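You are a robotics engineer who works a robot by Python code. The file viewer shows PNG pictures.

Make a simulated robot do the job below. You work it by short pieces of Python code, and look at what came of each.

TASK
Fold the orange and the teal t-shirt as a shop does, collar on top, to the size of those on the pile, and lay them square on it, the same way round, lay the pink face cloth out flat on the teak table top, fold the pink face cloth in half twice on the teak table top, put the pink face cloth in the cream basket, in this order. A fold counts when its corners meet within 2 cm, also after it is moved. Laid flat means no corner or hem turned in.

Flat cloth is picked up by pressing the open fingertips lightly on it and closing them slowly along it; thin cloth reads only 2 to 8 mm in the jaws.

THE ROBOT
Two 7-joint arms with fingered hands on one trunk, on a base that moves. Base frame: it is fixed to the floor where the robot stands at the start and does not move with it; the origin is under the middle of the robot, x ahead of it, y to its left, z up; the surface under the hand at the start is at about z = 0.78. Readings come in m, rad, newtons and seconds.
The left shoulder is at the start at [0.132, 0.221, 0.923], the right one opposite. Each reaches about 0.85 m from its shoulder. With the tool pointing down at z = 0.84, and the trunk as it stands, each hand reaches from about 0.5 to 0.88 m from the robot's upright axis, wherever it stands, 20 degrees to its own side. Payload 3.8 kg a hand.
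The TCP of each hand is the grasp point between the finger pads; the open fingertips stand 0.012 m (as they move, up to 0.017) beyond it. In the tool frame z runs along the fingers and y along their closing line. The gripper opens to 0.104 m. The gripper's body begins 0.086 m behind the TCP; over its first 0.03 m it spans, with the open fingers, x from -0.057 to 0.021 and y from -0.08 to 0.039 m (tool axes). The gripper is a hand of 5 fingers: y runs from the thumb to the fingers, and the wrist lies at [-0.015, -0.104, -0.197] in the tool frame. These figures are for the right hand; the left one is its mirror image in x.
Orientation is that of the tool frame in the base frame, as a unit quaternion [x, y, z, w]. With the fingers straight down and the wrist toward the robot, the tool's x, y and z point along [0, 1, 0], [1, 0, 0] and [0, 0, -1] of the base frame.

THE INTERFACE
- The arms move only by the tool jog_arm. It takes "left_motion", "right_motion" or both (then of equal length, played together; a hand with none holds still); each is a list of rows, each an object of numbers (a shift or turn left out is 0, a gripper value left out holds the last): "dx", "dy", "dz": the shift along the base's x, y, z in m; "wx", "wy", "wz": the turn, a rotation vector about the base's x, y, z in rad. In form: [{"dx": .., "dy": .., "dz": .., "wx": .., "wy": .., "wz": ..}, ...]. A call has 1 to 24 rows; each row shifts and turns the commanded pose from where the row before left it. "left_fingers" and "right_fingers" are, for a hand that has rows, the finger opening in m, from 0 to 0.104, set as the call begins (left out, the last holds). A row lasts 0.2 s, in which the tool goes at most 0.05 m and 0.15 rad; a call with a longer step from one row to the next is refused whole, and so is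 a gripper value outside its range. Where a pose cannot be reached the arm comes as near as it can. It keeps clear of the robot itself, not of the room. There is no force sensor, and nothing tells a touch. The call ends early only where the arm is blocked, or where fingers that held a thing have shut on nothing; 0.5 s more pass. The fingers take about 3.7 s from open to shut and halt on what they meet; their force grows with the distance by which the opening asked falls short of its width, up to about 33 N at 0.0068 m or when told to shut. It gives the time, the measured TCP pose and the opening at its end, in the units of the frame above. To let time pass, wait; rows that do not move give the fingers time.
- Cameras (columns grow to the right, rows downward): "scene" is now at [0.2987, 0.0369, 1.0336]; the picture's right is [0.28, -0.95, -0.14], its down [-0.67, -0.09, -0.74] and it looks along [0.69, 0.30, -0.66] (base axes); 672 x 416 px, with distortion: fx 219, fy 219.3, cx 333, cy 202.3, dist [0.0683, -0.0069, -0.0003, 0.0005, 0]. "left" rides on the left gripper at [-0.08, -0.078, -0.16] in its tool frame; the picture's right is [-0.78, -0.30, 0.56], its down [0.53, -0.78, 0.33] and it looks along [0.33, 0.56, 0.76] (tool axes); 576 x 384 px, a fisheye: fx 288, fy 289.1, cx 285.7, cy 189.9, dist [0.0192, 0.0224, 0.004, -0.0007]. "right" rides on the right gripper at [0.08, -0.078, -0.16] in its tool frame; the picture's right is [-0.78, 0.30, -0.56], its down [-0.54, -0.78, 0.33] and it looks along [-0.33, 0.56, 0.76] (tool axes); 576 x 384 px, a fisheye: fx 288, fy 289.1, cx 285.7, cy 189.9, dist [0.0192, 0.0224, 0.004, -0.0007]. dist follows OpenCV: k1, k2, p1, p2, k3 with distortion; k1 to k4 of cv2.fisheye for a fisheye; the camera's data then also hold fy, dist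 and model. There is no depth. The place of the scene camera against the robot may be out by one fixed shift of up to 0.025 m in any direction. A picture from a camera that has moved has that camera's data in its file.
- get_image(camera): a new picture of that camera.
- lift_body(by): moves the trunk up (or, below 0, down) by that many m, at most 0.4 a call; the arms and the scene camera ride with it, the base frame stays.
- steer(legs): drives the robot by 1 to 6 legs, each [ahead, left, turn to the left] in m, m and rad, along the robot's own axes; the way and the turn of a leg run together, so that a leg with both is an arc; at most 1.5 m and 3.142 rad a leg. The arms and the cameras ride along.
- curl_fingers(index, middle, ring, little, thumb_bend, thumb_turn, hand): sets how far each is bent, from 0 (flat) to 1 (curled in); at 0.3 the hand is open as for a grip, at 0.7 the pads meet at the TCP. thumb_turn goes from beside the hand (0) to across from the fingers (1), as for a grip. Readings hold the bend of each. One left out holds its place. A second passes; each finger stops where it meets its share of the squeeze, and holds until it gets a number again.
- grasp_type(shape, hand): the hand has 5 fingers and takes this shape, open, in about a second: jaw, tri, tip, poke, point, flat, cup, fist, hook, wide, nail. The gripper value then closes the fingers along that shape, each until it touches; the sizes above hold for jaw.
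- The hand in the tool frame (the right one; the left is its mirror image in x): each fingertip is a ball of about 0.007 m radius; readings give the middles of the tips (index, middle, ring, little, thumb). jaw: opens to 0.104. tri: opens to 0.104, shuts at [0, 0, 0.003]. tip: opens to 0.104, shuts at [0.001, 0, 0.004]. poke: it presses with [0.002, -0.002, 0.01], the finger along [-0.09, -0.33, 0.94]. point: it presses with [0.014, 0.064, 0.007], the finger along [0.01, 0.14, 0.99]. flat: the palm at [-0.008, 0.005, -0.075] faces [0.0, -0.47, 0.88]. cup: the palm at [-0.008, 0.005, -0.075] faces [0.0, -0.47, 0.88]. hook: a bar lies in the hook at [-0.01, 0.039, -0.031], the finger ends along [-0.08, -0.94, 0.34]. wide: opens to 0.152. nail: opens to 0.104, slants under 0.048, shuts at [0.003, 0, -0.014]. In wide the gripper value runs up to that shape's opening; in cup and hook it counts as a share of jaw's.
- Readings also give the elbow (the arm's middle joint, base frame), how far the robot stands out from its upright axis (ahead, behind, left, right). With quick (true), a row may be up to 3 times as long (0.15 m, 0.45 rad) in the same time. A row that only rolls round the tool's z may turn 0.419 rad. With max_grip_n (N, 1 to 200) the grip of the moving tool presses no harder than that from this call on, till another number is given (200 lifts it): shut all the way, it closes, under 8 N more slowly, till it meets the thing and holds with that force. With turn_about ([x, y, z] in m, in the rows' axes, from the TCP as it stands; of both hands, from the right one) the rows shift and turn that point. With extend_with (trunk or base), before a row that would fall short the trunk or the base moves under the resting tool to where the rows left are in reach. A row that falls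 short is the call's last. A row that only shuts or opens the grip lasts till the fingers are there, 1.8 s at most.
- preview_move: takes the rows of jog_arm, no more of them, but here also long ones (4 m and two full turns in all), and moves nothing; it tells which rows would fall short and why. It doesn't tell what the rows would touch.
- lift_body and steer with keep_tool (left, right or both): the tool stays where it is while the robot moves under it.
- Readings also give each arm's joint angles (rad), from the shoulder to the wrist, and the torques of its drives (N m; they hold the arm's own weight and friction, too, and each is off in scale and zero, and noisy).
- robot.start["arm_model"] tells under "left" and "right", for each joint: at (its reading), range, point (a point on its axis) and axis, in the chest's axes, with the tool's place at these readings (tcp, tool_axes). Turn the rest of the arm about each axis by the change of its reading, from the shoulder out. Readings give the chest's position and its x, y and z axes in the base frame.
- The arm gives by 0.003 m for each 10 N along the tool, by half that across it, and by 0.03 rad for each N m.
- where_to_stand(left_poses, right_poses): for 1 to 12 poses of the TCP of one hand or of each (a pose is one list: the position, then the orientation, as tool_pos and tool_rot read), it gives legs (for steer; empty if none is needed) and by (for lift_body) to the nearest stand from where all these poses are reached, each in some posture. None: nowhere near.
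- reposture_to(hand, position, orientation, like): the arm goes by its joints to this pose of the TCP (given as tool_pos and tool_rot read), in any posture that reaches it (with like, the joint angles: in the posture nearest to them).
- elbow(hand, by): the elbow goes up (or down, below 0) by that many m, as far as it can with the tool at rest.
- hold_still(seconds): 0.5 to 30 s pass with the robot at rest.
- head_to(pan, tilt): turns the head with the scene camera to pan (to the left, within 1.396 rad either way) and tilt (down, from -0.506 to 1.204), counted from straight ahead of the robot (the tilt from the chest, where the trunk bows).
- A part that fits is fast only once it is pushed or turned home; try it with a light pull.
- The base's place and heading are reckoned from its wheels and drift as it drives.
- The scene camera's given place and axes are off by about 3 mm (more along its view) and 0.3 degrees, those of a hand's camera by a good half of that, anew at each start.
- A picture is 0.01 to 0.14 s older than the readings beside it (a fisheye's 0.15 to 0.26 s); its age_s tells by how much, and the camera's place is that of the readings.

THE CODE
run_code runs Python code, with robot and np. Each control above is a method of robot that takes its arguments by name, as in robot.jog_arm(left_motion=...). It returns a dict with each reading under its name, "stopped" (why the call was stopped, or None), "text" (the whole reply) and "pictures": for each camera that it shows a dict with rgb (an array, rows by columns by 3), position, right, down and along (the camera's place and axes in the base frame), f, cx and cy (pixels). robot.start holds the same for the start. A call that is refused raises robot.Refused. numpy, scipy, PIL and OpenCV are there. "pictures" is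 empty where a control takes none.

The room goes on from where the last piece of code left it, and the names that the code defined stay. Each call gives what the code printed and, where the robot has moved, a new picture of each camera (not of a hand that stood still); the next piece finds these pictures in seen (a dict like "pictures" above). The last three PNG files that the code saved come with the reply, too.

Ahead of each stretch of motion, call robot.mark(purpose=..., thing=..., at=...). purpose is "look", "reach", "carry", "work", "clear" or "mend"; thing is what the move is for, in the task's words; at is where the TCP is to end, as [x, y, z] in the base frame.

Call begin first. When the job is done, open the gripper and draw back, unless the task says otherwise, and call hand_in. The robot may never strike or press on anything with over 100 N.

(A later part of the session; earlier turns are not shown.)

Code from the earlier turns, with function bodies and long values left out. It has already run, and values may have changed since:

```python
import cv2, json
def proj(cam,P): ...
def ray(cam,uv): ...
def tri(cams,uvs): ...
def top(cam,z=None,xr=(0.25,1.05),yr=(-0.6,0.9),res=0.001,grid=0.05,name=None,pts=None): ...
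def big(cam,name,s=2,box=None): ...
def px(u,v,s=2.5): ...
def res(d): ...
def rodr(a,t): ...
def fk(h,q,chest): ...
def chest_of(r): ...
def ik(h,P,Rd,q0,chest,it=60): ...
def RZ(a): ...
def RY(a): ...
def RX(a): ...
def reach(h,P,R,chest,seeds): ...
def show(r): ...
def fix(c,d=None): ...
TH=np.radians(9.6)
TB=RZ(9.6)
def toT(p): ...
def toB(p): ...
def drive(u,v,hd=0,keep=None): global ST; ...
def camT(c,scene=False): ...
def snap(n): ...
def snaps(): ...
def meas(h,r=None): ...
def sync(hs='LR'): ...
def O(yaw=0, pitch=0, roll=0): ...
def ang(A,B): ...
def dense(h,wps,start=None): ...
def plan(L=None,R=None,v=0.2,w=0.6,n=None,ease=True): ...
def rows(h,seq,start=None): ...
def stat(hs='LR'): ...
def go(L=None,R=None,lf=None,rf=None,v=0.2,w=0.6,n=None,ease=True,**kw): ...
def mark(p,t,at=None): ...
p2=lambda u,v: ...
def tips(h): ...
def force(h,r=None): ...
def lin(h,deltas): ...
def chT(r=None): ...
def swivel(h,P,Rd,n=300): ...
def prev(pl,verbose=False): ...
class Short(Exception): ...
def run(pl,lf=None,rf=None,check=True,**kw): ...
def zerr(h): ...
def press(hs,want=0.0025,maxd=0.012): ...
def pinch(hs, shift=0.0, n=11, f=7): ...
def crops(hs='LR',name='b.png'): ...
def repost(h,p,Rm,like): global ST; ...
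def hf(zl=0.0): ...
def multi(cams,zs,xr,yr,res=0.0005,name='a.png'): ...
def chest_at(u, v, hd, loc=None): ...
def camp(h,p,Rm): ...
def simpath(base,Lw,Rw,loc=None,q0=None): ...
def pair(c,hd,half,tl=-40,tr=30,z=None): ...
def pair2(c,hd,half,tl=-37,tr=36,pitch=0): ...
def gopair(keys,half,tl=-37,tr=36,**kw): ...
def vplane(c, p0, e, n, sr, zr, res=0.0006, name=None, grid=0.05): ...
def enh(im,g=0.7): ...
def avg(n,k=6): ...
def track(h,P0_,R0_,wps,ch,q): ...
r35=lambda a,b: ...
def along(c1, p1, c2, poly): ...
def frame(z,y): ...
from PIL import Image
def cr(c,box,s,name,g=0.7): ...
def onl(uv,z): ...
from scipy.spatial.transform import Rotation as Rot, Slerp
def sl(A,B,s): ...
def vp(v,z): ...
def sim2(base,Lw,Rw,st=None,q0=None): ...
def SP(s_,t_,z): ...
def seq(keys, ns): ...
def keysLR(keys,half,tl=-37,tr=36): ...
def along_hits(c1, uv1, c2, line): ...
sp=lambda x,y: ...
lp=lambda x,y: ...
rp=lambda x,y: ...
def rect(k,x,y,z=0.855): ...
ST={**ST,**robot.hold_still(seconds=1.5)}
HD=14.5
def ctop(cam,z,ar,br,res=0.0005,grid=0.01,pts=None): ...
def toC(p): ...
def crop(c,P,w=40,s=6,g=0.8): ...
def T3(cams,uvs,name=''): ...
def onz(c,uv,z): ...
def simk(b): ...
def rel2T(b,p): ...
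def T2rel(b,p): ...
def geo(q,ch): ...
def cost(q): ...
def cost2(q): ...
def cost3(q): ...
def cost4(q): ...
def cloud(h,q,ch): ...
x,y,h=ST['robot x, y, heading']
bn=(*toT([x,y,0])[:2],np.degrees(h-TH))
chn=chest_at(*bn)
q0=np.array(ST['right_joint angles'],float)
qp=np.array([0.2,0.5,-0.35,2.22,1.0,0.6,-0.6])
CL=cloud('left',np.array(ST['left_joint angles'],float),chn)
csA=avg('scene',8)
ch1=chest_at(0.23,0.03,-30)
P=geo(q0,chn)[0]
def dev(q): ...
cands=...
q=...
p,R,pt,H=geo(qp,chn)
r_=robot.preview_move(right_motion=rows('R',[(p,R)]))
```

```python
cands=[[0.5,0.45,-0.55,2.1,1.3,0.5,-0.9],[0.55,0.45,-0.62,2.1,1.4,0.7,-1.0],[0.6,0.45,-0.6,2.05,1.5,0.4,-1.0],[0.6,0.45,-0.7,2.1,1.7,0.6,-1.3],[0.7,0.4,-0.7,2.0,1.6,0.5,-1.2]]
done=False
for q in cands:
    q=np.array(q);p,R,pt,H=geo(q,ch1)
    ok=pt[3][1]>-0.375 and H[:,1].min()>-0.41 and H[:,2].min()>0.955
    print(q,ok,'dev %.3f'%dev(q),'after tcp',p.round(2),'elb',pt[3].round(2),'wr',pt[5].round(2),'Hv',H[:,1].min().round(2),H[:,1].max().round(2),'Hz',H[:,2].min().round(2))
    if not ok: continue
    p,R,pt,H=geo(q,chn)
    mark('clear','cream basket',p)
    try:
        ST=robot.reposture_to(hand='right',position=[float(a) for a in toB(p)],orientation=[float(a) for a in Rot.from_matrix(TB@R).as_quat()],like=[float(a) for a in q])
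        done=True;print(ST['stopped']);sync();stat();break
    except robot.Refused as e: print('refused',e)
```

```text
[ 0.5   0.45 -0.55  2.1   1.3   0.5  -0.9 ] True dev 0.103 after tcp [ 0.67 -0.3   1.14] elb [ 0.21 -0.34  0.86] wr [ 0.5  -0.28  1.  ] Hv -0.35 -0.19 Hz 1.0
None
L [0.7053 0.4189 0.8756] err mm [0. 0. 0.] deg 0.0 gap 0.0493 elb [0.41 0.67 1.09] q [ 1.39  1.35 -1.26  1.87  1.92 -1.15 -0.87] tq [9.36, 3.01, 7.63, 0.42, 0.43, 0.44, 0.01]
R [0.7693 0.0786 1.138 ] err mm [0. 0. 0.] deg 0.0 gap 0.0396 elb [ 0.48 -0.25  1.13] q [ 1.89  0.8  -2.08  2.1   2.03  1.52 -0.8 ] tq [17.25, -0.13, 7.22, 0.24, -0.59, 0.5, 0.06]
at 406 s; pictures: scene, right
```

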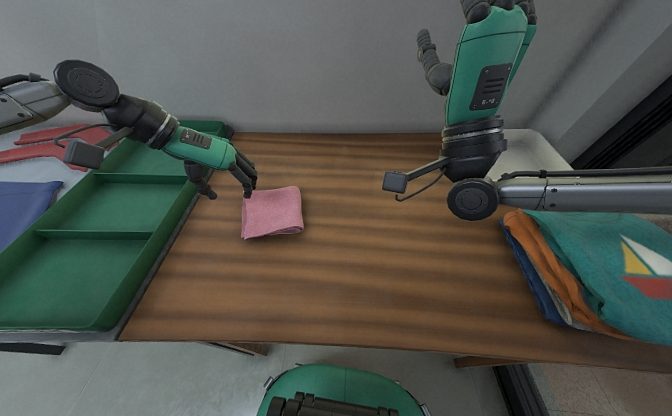

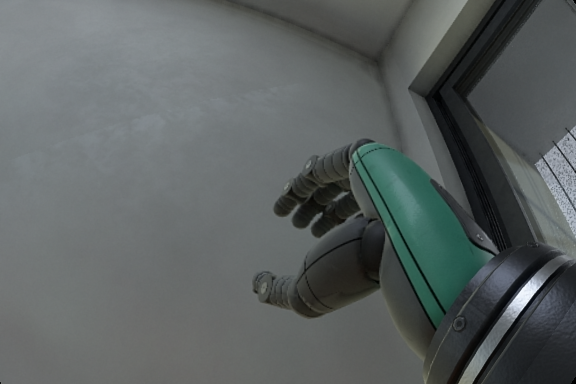

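```python
mark('clear','cream basket',meas('R')[0])
ST=robot.elbow(hand='right',by=-0.275);print(ST['stopped'],ST['text'][:200]);sync();stat()
q=np.array(ST['right_joint angles'],float)
for bb in [(0.23,0.03,-30),(0.23,0.05,-33),(0.23,0.07,-36)]:
    p,R,pt,H=geo(q,chest_at(*bb));print(bb,'after tcp',p.round(2),'elb',pt[3].round(2),'wr',pt[5].round(2),'Hv',H[:,1].min().round(2),H[:,1].max().round(2),'Hz',H[:,2].min().round(2))
```

```text
None t: 408.0
left_tool_pos: [0.6256, 0.531, 0.8757]
left_tool_rot: [0.981, 0.19, -0.005, -0.033]
left_finger_gap: 0.0493
left_shape: jaw
left_bend: [0.51, 0.51, 0.51, 0.51, 0.51, 1.0]
left_fingertips: [[-
L [0.7054 0.4192 0.8757] err mm [0. 0. 0.] deg 0.0 gap 0.0493 elb [0.41 0.67 1.09] q [ 1.39  1.35 -1.25  1.88  1.92 -1.15 -0.87] tq [9.67, 3.62, 7.62, 0.53, 0.46, 0.46, -0.01]
R [0.7703 0.0778 1.1373] err mm [0. 0. 0.] deg 0.0 gap 0.0396 elb [ 0.37 -0.16  0.86] q [ 0.49  0.44 -0.53  2.1   1.27  0.48 -0.88] tq [14.05, 0.46, 3.42, 3.84, -0.31, 0.7, 0.12]
(0.23, 0.03, -30) after tcp [ 0.67 -0.3   1.14] elb [ 0.21 -0.34  0.86] wr [ 0.5  -0.28  1.  ] Hv -0.35 -0.19 Hz 1.0
(0.23, 0.05, -33) after tcp [ 0.65 -0.3   1.14] elb [ 0.19 -0.32  0.86] wr [ 0.48 -0.28  1.  ] Hv -0.35 -0.19 Hz 1.0
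(0.23, 0.07, -36) after tcp [ 0.64 -0.3   1.14] elb [ 0.17 -0.29  0.86] wr [ 0.47 -0.27  1.  ] Hv -0.34 -0.19 Hz 1.0
at 408 s; pictures: scene
```

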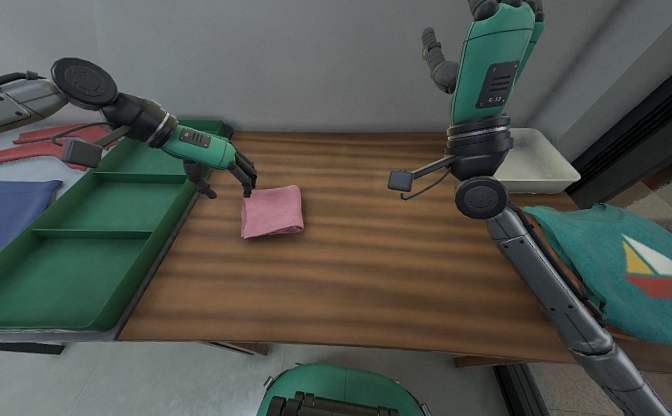

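```python
mark('reach','pink face cloth',meas('L')[0])
drive(0.23,0.025,-33,keep='left');sync();stat()
ST={**ST,**robot.head_to(pan=0.62,tilt=0.70)}
cs=avg('scene',8);cl=avg('left',8)
Image.fromarray(cs['rgb']).resize((1344,832),Image.BICUBIC).save('/tmp/a.png')
Image.fromarray(np.hstack([ctop(c,0.79,(-0.17,0.04),(-0.05,0.17),0.0004) for c in (cs,cl)])).save('/tmp/b.png')
Image.fromarray(np.hstack([top(c,0.835,(0.72,1.06),(-0.42,-0.08),0.0005,0.02) for c in (csA,cs)])).save('/tmp/c.png')
```

```text
base [0.225 0.029 0.   ] -32.98 None
L [0.703 0.424 0.876] err mm [0. 0. 0.] deg 0.0 gap 0.0493 elb [0.38 0.47 1.17] q [ 1.42  2.32 -1.58  1.71  2.37 -1.24 -1.61] tq [-2.59, 5.11, 7.18, -1.41, 0.64, -0.12, 0.03]
R [ 0.6559 -0.3231  1.1373] err mm [0. 0. 0.] deg 0.0 gap 0.0396 elb [ 0.19 -0.34  0.86] q [ 0.49  0.44 -0.54  2.1   1.27  0.48 -0.88] tq [13.58, -0.08, 3.57, 4.04, -0.24, 0.62, 0.06]
at 414 s; pictures: scene, right, left, a.png, b.png, c.png
```

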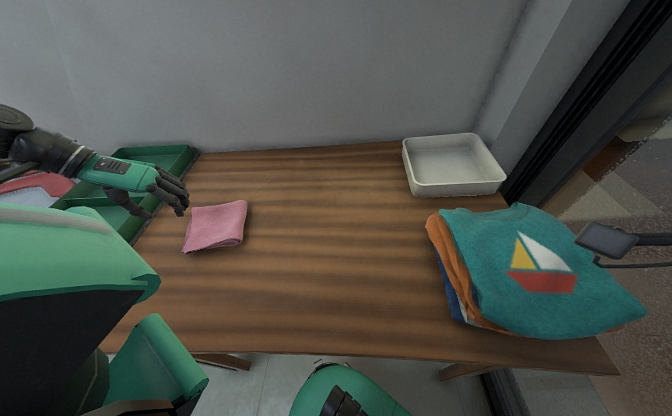

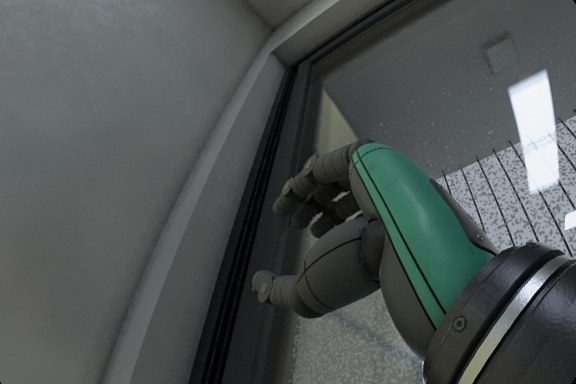

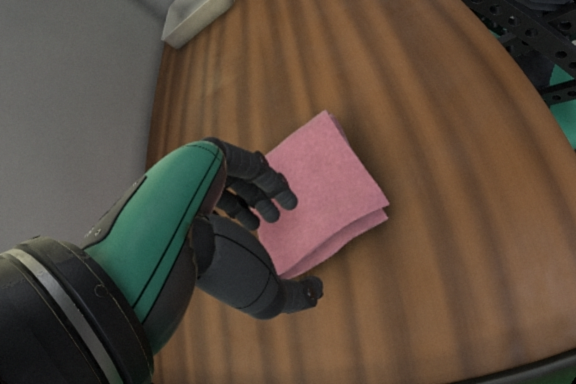

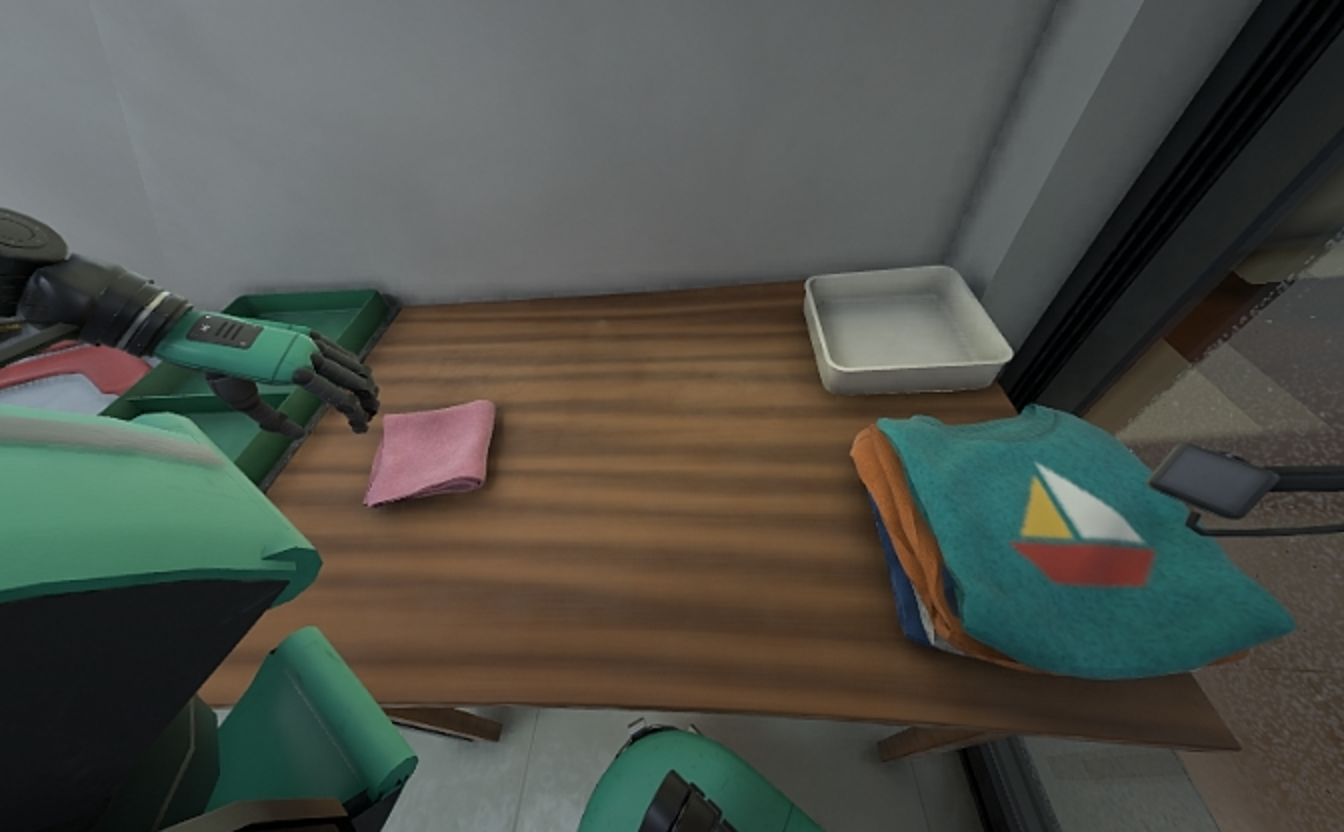

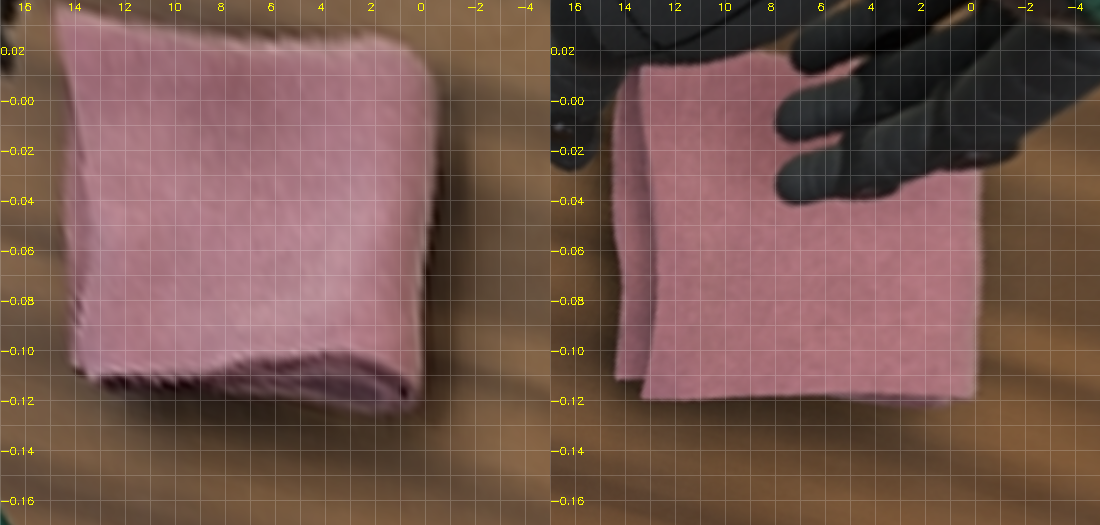

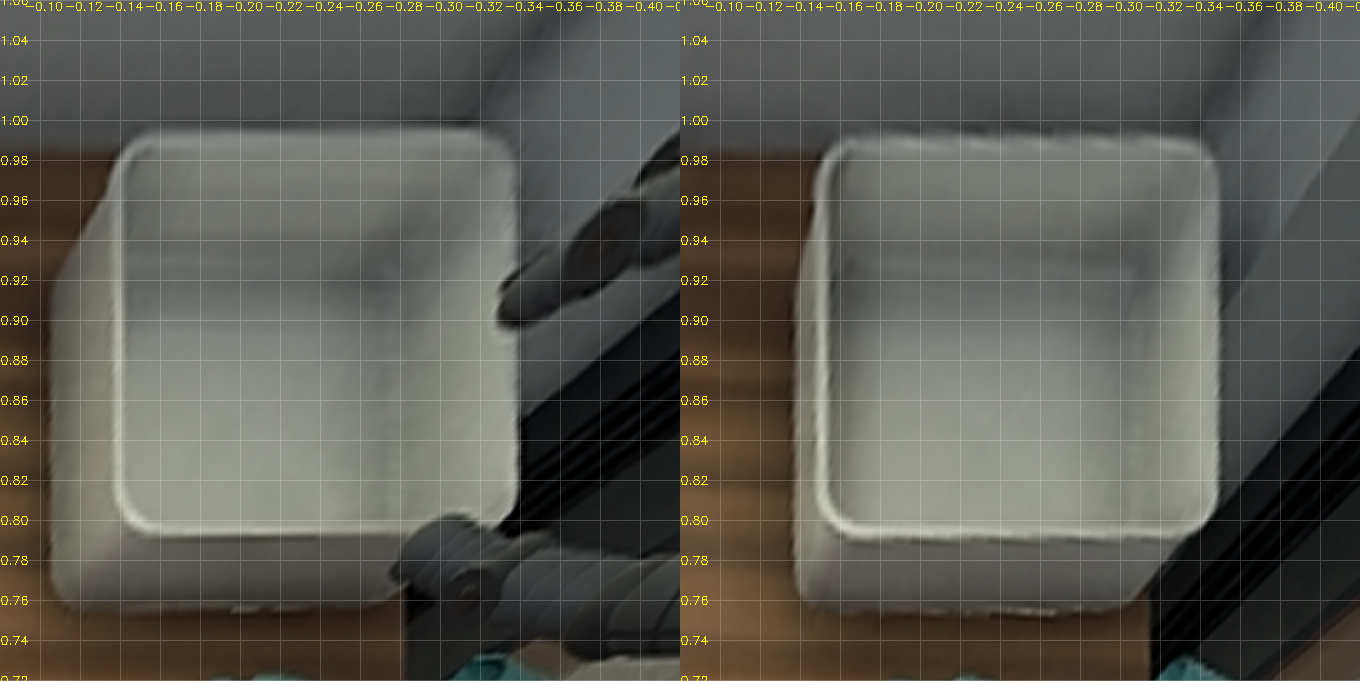

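```python
YG=HD-91;AP=-0.060
Rp=O(YG,-8,4)
b2=(0.225,0.029,-32.98)
sim2(b2,[(SP(AP,0.0195,0.83),Rp),(SP(AP,0.0195,0.793),Rp),(SP(AP,-0.02,0.92),O(YG,0,4)),((0.87,-0.08,0.93),O(-85,10,4)),((0.885,-0.2,0.88),O(-88,12,5)),((0.885,-0.28,0.80),O(-88,12,5))],None)
mark('reach','pink face cloth',SP(AP,0.0195,0.793))
go(L=[(SP(AP,0.04,0.855),O(YG,-7,3)),(SP(AP,0.0195,0.826),Rp)],lf=0.043,v=0.15)
cs=avg('scene',6);cl=avg('left',6)
tp=tips('L');print([ (toC(t).tolist(),float(round(t[2],4))) for t in tp])
Image.fromarray(np.hstack([ctop(c,0.792,(-0.15,0.04),(-0.05,0.17),0.0004,pts=tp) for c in (cs,cl)])).save('/tmp/b.png')
```

```text
L 0 e0.000 m0.38(j2) elb [0.43 0.46 1.17] wr [0.71 0.37 1.04] q [ 1.29  2.19 -1.54  2.04  2.15 -0.84 -1.23]
L 1 e0.000 m0.44(j2) elb [0.44 0.46 1.17] wr [0.71 0.37 1.  ] q [ 1.29  2.13 -1.64  2.    2.14 -0.75 -1.27]
L 2 e0.000 m0.33(j2) elb [0.41 0.47 1.17] wr [0.72 0.36 1.12] q [ 1.38  2.24 -1.36  2.07  2.29 -0.99 -1.16]
L 3 e0.000 m0.93(j4) elb [0.66 0.31 1.06] wr [0.86 0.06 1.11] q [ 1.35  1.12 -1.05  1.59  1.77 -0.98 -0.6 ]
L 4 e0.000 m1.12(j6) elb [0.68 0.21 1.03] wr [ 0.88 -0.06  1.05] q [ 1.38  0.73 -1.12  1.25  1.67 -0.89 -0.68]
L 5 e0.000 m0.80(j4) elb [0.66 0.11 1.01] wr [ 0.88 -0.14  0.97] q [ 1.34  0.4  -1.15  0.83  1.67 -0.78 -0.86]
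L [0.73   0.2972 0.8264] err mm [-0.5 -0.6  0.4] deg 0.2 gap 0.0436 elb [0.43 0.46 1.17] q [ 1.3   2.18 -1.55  2.04  2.15 -0.83 -1.24] tq [0.92, 5.99, 6.35, -0.55, 0.48, 0.24, -0.03]
[([-0.0667, -0.0073], 0.8183), ([-0.0509, -0.0088], 0.8213), ([-0.0345, -0.0102], 0.8244), ([-0.0191, -0.0145], 0.837), ([-0.0597, 0.0487], 0.8272)]
at 416 s; pictures: scene, left, b.png
```

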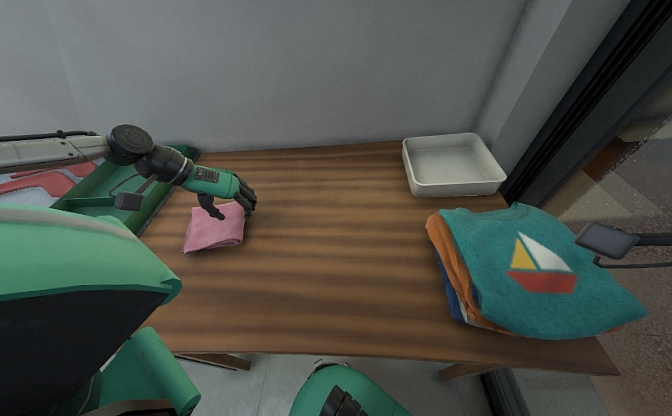

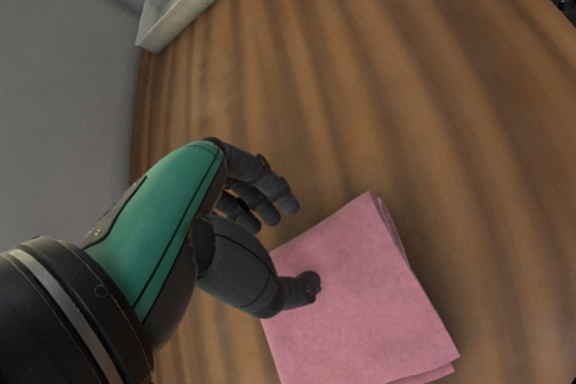

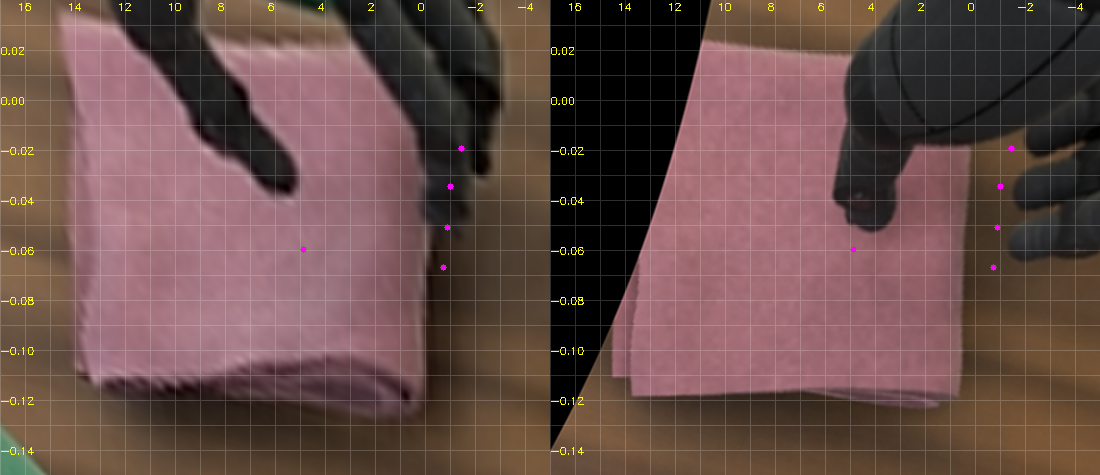

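```python
mark('reach','pink face cloth',SP(AP,0.0185,0.793))
run(seq({'L':[(SP(AP,0.0185,0.800),Rp),(SP(AP,0.0185,0.793),Rp)]},[3,2]),check=False)
press('L',want=0.0022,maxd=0.004)
print(ST['left_fingertips']);tp=tips('L');print([ (toC(t).tolist(),float(round(t[2],4))) for t in tp])
cl=avg('left',4);cs=avg('scene',6)
Image.fromarray(np.hstack([crop(c,SP(-0.06,0.03,0.79),w,s) for c,w,s in ((cl,100,3),(cs,37,8))][:1]+[cv2.resize(crop(cs,SP(-0.06,0.04,0.79),37,8),(600,600))])).save('/tmp/a.png')
```

```text
L [0.7308 0.2967 0.7963] err mm [ 0.  -0.2  3.3] deg 0.3 gap 0.0439 elb [0.44 0.46 1.17] q [ 1.29  2.13 -1.63  2.01  2.14 -0.75 -1.27] tq [-1.25, 4.34, 4.29, -0.42, -0.15, 0.16, -0.03]
L [0.7308 0.2967 0.7963] err mm [ 0.  -0.2  3.3] deg 0.3 gap 0.0439 elb [0.44 0.46 1.17] q [ 1.29  2.13 -1.63  2.01  2.14 -0.75 -1.27] tq [-1.25, 4.34, 4.29, -0.42, -0.15, 0.16, -0.03]
[[-0.0059, 0.0273, 0.004], [0.0101, 0.0281, 0.002], [0.0267, 0.0288, 0.0], [0.0431, 0.0311, -0.0119], [0.0003, -0.0302, 0.0031]]
[([-0.066, -0.0081], 0.7882), ([-0.0502, -0.0095], 0.7912), ([-0.0338, -0.0109], 0.7943), ([-0.0185, -0.0152], 0.807), ([-0.059, 0.0486], 0.7974)]
at 417 s; pictures: scene, left, a.png
```

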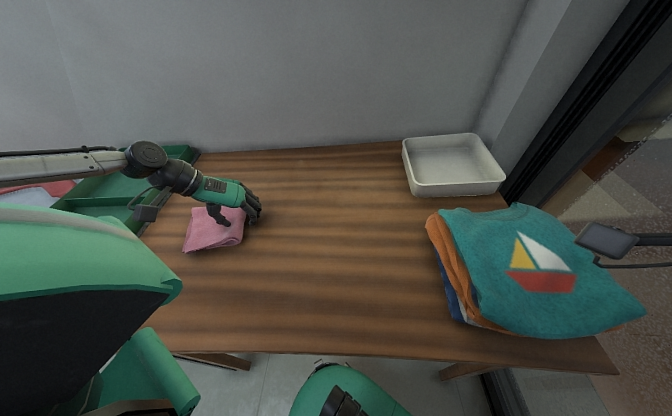

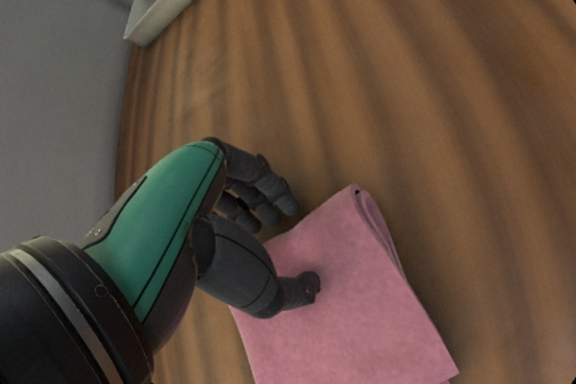

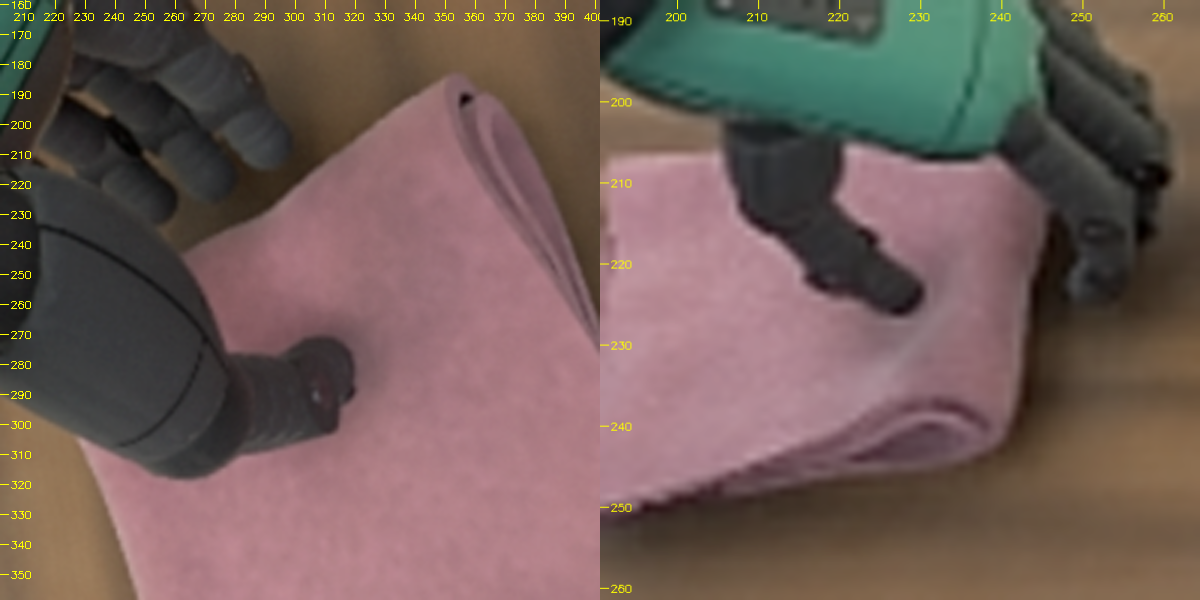

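```python
mark('reach','pink face cloth',SP(AP,0.0335,0.7955))
ks=[(SP(AP,0.0185+0.015*k/8,0.7935+0.002*k/8),Rp) for k in range(1,9)];ks+=[ks[-1]]*4
run({'L':ks},lf=0,max_grip_n=8,check=False)
print(ST['left_fingertips'])
cl=avg('left',4);cs=avg('scene',6)
Image.fromarray(np.hstack([crop(cl,SP(-0.06,0.04,0.80),100,3),cv2.resize(crop(cs,SP(-0.06,0.05,0.79),37,8),(600,600))])).save('/tmp/a.png')
```

```text
L [0.7266 0.3107 0.7979] err mm [-0.4 -0.7  2.4] deg 0.3 gap 0.0011 elb [0.43 0.46 1.17] q [ 1.3   2.16 -1.65  1.99  2.17 -0.77 -1.32] tq [-1.25, 5.19, 3.9, -0.93, -0.16, 0.19, -0.05]
[[-0.0058, 0.0035, 0.0036], [0.0118, 0.0039, 0.0056], [0.0279, 0.0014, 0.0005], [0.0437, 0.0022, -0.0115], [0.0022, -0.02, 0.0024]]
at 420 s; pictures: scene, left, a.png
```

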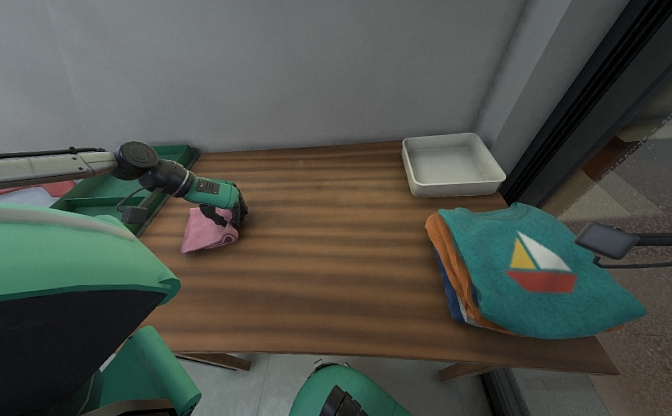

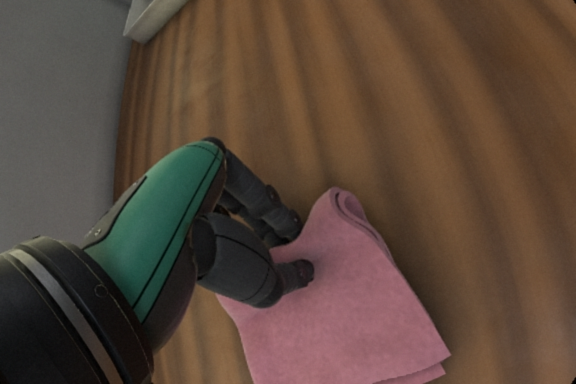

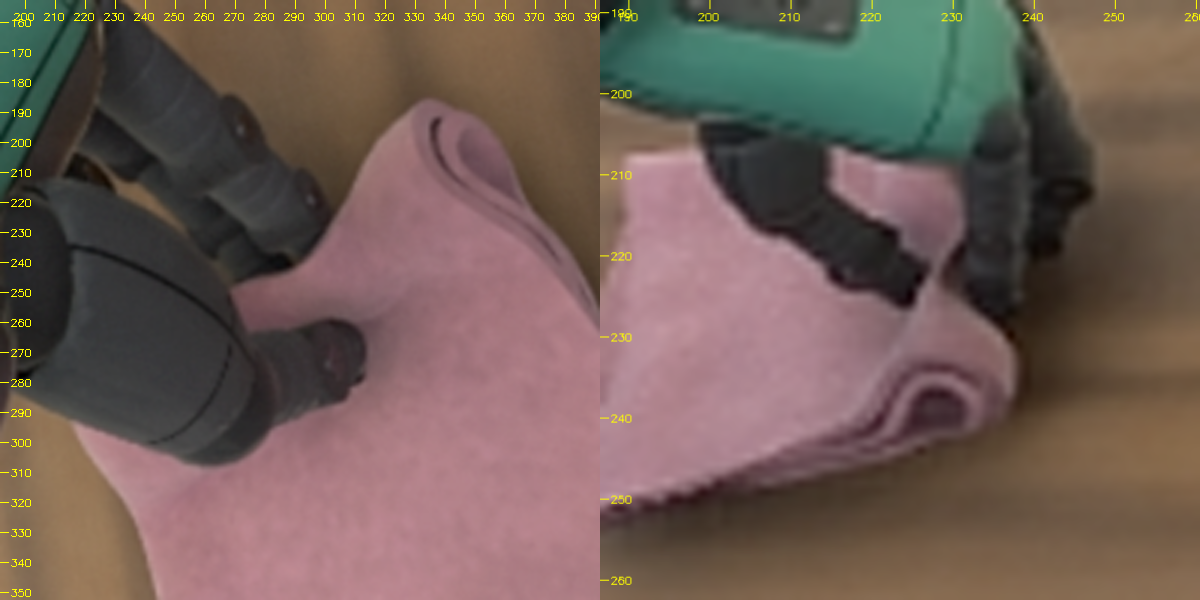

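```python
mark('carry','pink face cloth',SP(AP,0.034,0.84))
run(seq({'L':[(SP(AP,0.0335,0.802),Rp),(SP(AP,0.0335,0.813),O(YG,-6,4)),(SP(AP,0.034,0.84),O(YG,0,4))]},[2,2,3]),check=False)
print(ST['left_fingertips'])
cl=avg('left',4);cs=avg('scene',6)
Image.fromarray(np.hstack([crop(cl,SP(-0.06,0.05,0.82),100,3),cv2.resize(crop(cs,SP(-0.06,0.06,0.81),37,8),(600,600))])).save('/tmp/a.png')
```

```text
L [0.7258 0.3117 0.8401] err mm [-1.  -0.2  0.1] deg 0.3 gap 0.0 elb [0.4  0.47 1.16] q [ 1.42  2.25 -1.64  1.98  2.33 -0.91 -1.45] tq [-0.38, 3.81, 6.58, -0.87, 0.64, 0.08, -0.02]
[[-0.0058, 0.0035, 0.0036], [0.0114, 0.0041, 0.0063], [0.0279, 0.0014, 0.0005], [0.0437, 0.0022, -0.0115], [0.0014, -0.0186, 0.004]]
at 422 s; pictures: scene, left, a.png
```

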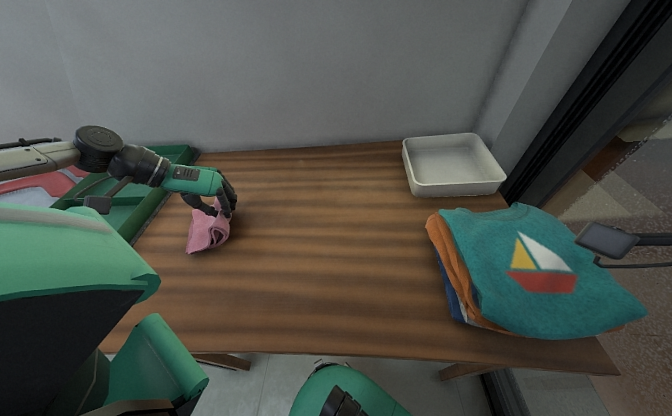

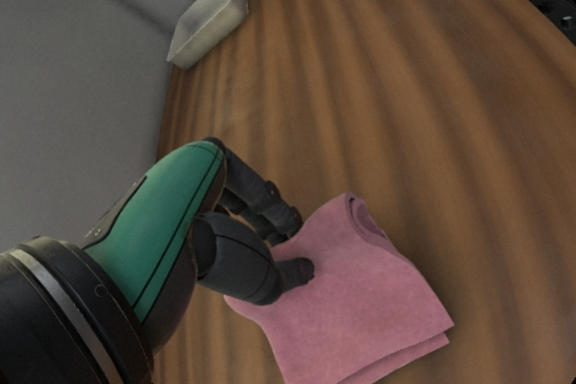

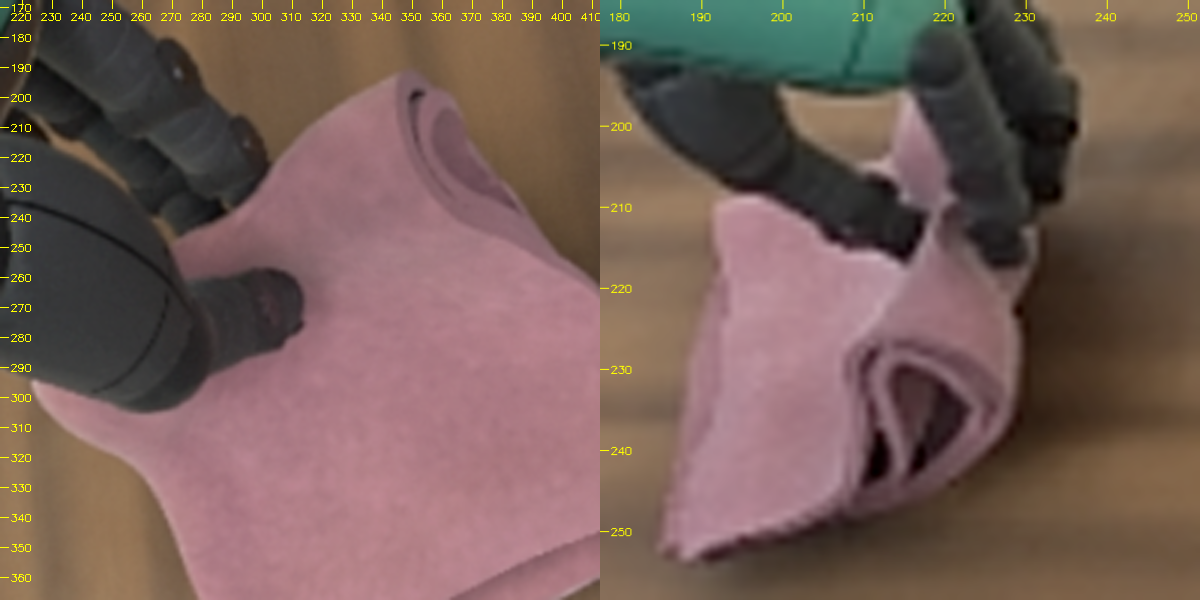

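```python
mark('carry','pink face cloth',(0.887,-0.075,0.925))
go(L=[((0.745,0.265,0.885),O(YG-1,3,4)),((0.79,0.17,0.925),O(YG-4,6,4)),((0.865,0.02,0.93),O(-86,9,4)),((0.887,-0.075,0.925),O(-89,10,4))],v=0.16)
print(ST['left_fingertips'])
cl=avg('left',4);cs=avg('scene',6)
Image.fromarray(np.hstack([cv2.resize(cl['rgb'],(900,600)),cv2.resize(crop(cs,(0.887,-0.10,0.86),60,5),(600,600))])).save('/tmp/a.png')
Image.fromarray(np.hstack([top(c,0.835,(0.72,1.06),(-0.42,-0.02),0.0006,0.02) for c in (cs,cl)])).save('/tmp/c.png')
```

```text
L [ 0.8866 -0.075   0.9245] err mm [-0.4 -0.  -0.5] deg 0.3 gap 0.0 elb [0.66 0.3  1.07] q [ 1.45  1.09 -1.18  1.47  1.9  -0.99 -0.78] tq [12.72, 3.05, 8.33, 1.17, 0.45, 0.77, -0.04]
[[-0.0058, 0.0049, 0.0046], [0.0118, 0.0041, 0.0065], [0.0279, 0.0011, -0.0001], [0.0437, 0.0022, -0.0115], [0.0009, -0.0181, 0.004]]
at 426 s; pictures: scene, left, a.png, c.png
```

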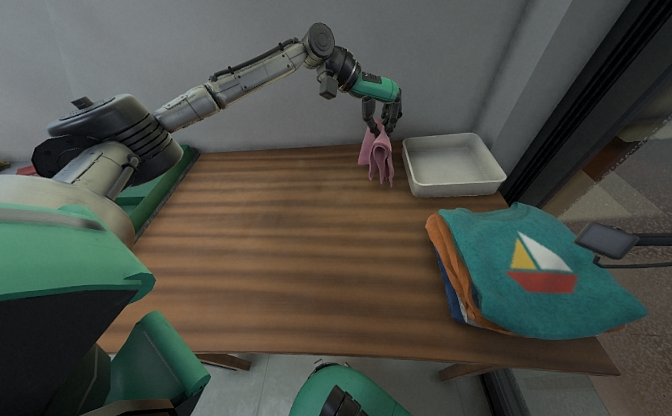

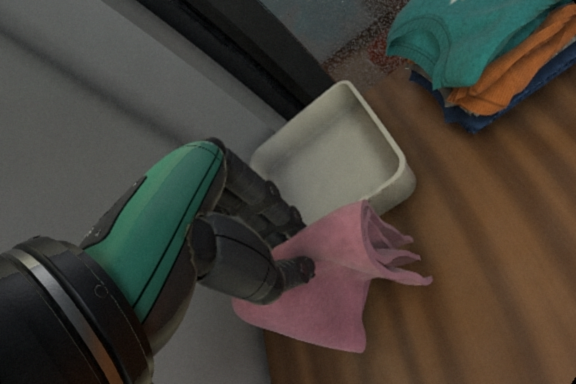

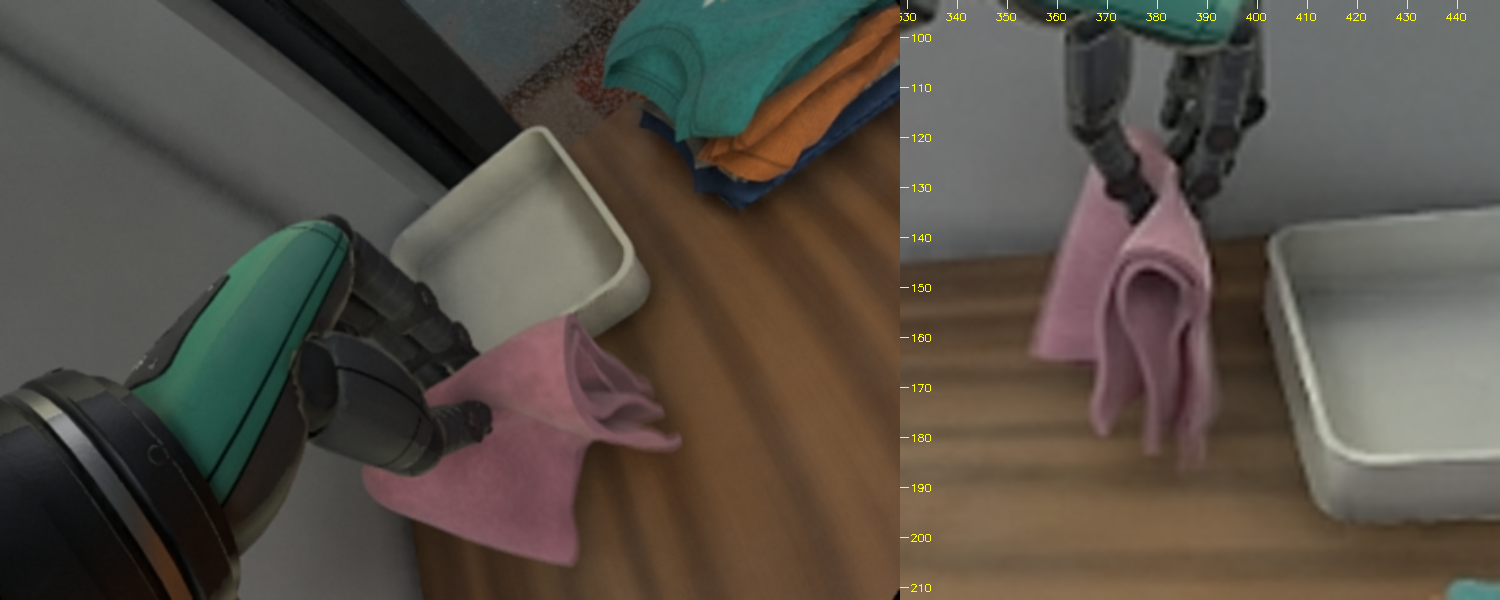

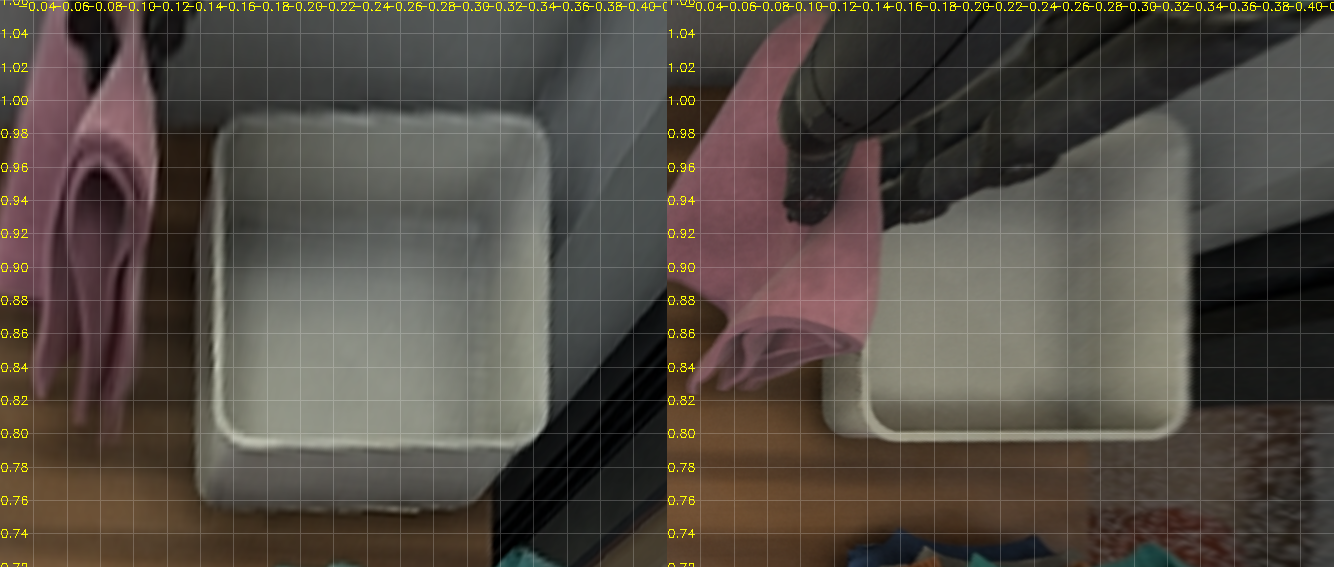

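```python
cl=avg('left',4);cs=avg('scene',6)
for n_,a,b in (('RB',(431,279),(369,180)),('RT',(420,258),(379,184)),('LB',(413,240),(388,186)),('far top',(364,352),(355,164)),('rim NL',(411,163),(412,183)),('rim NR',(346,82),(505,179))):
    p,e=tri([cl,cs],[a,b]);print(n_,p.round(3),e)
print(cl['position'],cs['position'])
Image.fromarray(np.hstack([crop(cl,(0.85,-0.08,0.85),75,4),cv2.resize(crop(cs,(0.887,-0.08,0.86),37,8),(600,600))])).save('/tmp/a.png')
```

```text
RB [ 0.829 -0.043  0.825] [0.0024, 0.0024]
RT [ 0.833 -0.07   0.805] [0.0016, 0.0016]
LB [ 0.833 -0.094  0.796] [0.0018, 0.0018]
far top [ 0.91  -0.009  0.815] [0.0012, 0.0012]
rim NL [ 0.794 -0.141  0.84 ] [0.002, 0.002]
rim NR [ 0.803 -0.345  0.823] [0.0057, 0.0057]
[0.79197392 0.02568317 1.062     ] [ 0.40952228 -0.01057781  1.2237    ]
at 428 s; pictures: a.png
```

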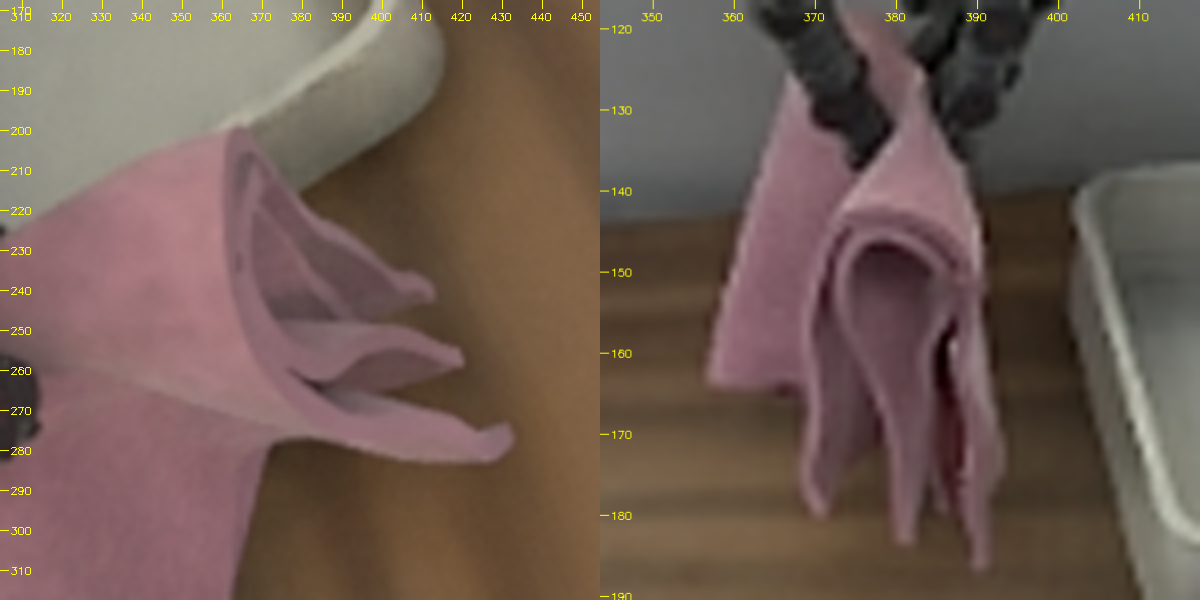

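```python
Rb=O(-90,11,4)
mark('carry','pink face cloth',(0.893,-0.285,0.803))
go(L=[((0.892,-0.125,0.927),Rb),((0.893,-0.172,0.915),Rb),((0.893,-0.210,0.885),Rb),((0.893,-0.242,0.850),Rb)],v=0.08)
print(ST['left_fingertips'])
cl=avg('left',4);cs=avg('scene',6)
Image.fromarray(np.hstack([cv2.resize(cl['rgb'],(900,600)),cv2.resize(crop(cs,(0.887,-0.22,0.83),60,5),(600,600))])).save('/tmp/a.png')
```

```text
L [ 0.892  -0.2422  0.849 ] err mm [-1.  -0.2 -1. ] deg 0.2 gap 0.0 elb [0.68 0.15 1.04] q [ 1.44  0.55 -1.24  0.98  1.78 -0.87 -0.83] tq [16.76, 0.91, 6.37, 2.2, 0.35, 0.73, 0.05]
[[-0.0058, 0.0049, 0.0046], [0.0118, 0.0041, 0.0065], [0.0279, 0.0011, -0.0001], [0.0437, 0.0022, -0.0115], [0.0006, -0.0175, 0.0045]]
at 432 s; pictures: scene, left, a.png
```

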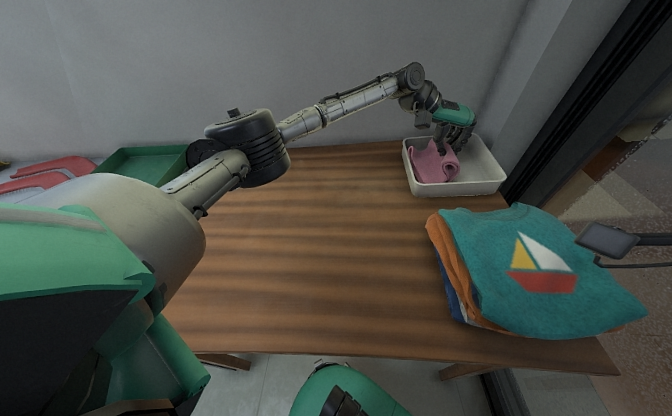

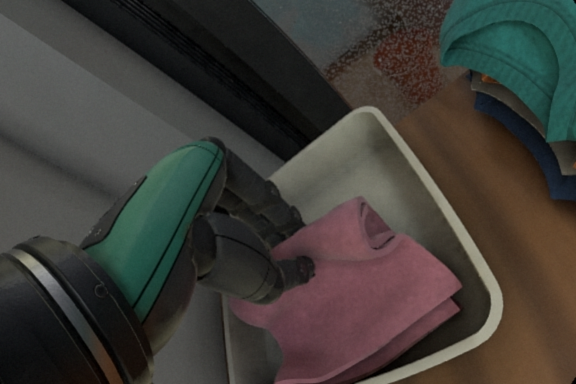

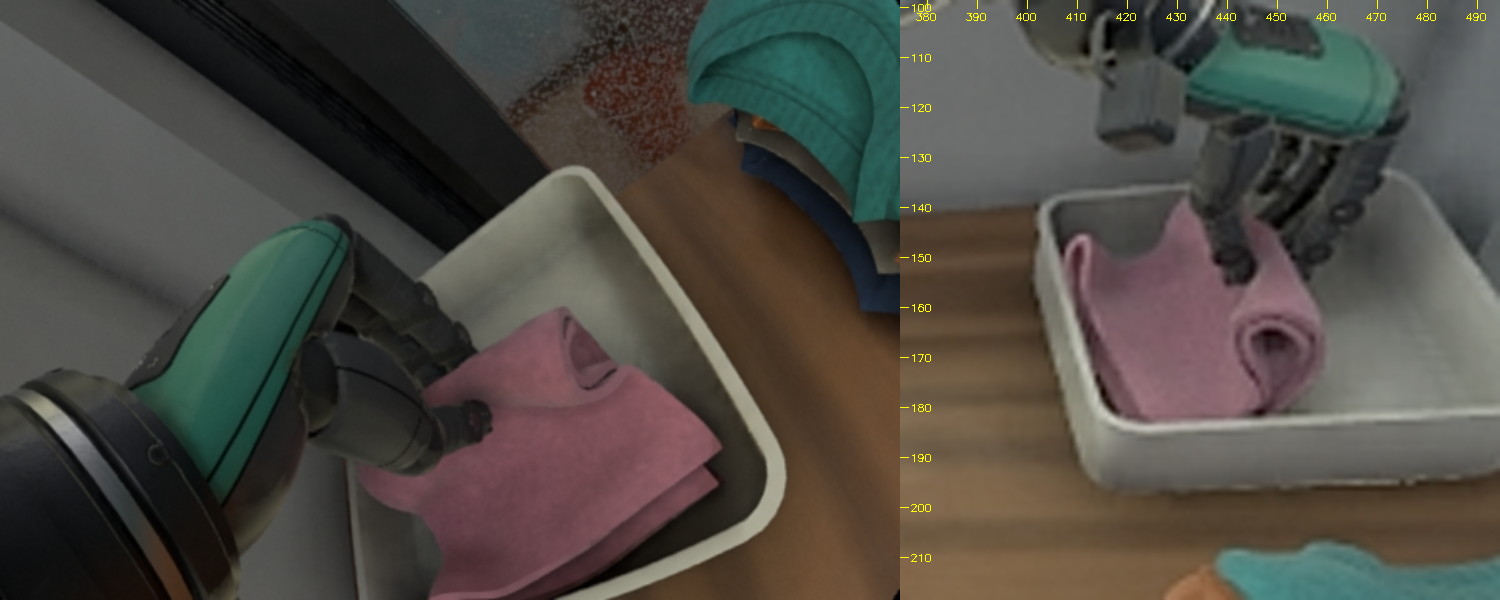

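```python
cl0=cl
go(L=[((0.893,-0.264,0.829),Rb),((0.893,-0.278,0.812),Rb)],v=0.05)
print(ST['left_fingertips'])
cl=avg('left',6);cs=avg('scene',6)
Image.fromarray(np.hstack([cv2.resize((((cl['rgb']/255.)**0.7)*255).astype(np.uint8),(900,600)),cv2.resize(crop(cs,(0.887,-0.24,0.82),60,5),(600,600))])).save('/tmp/a.png')
Image.fromarray((((top(cl,0.792,(0.78,1.0),(-0.36,-0.13),0.0003,0.01)/255.)**0.7)*255).astype(np.uint8)).save('/tmp/b.png')
```

```text
L [ 0.892  -0.2775  0.8116] err mm [-1.   0.5 -0.4] deg 0.1 gap 0.0 elb [0.67 0.1  1.02] q [ 1.42  0.37 -1.21  0.73  1.79 -0.84 -0.95] tq [17.04, 0.6, 5.31, 2.66, 0.56, 0.58, -0.02]
[[-0.0058, 0.0049, 0.0046], [0.0118, 0.0041, 0.0065], [0.0279, 0.0011, -0.0001], [0.0437, 0.0022, -0.0115], [0.0006, -0.0175, 0.0045]]
at 434 s; pictures: scene, left, a.png, b.png
```

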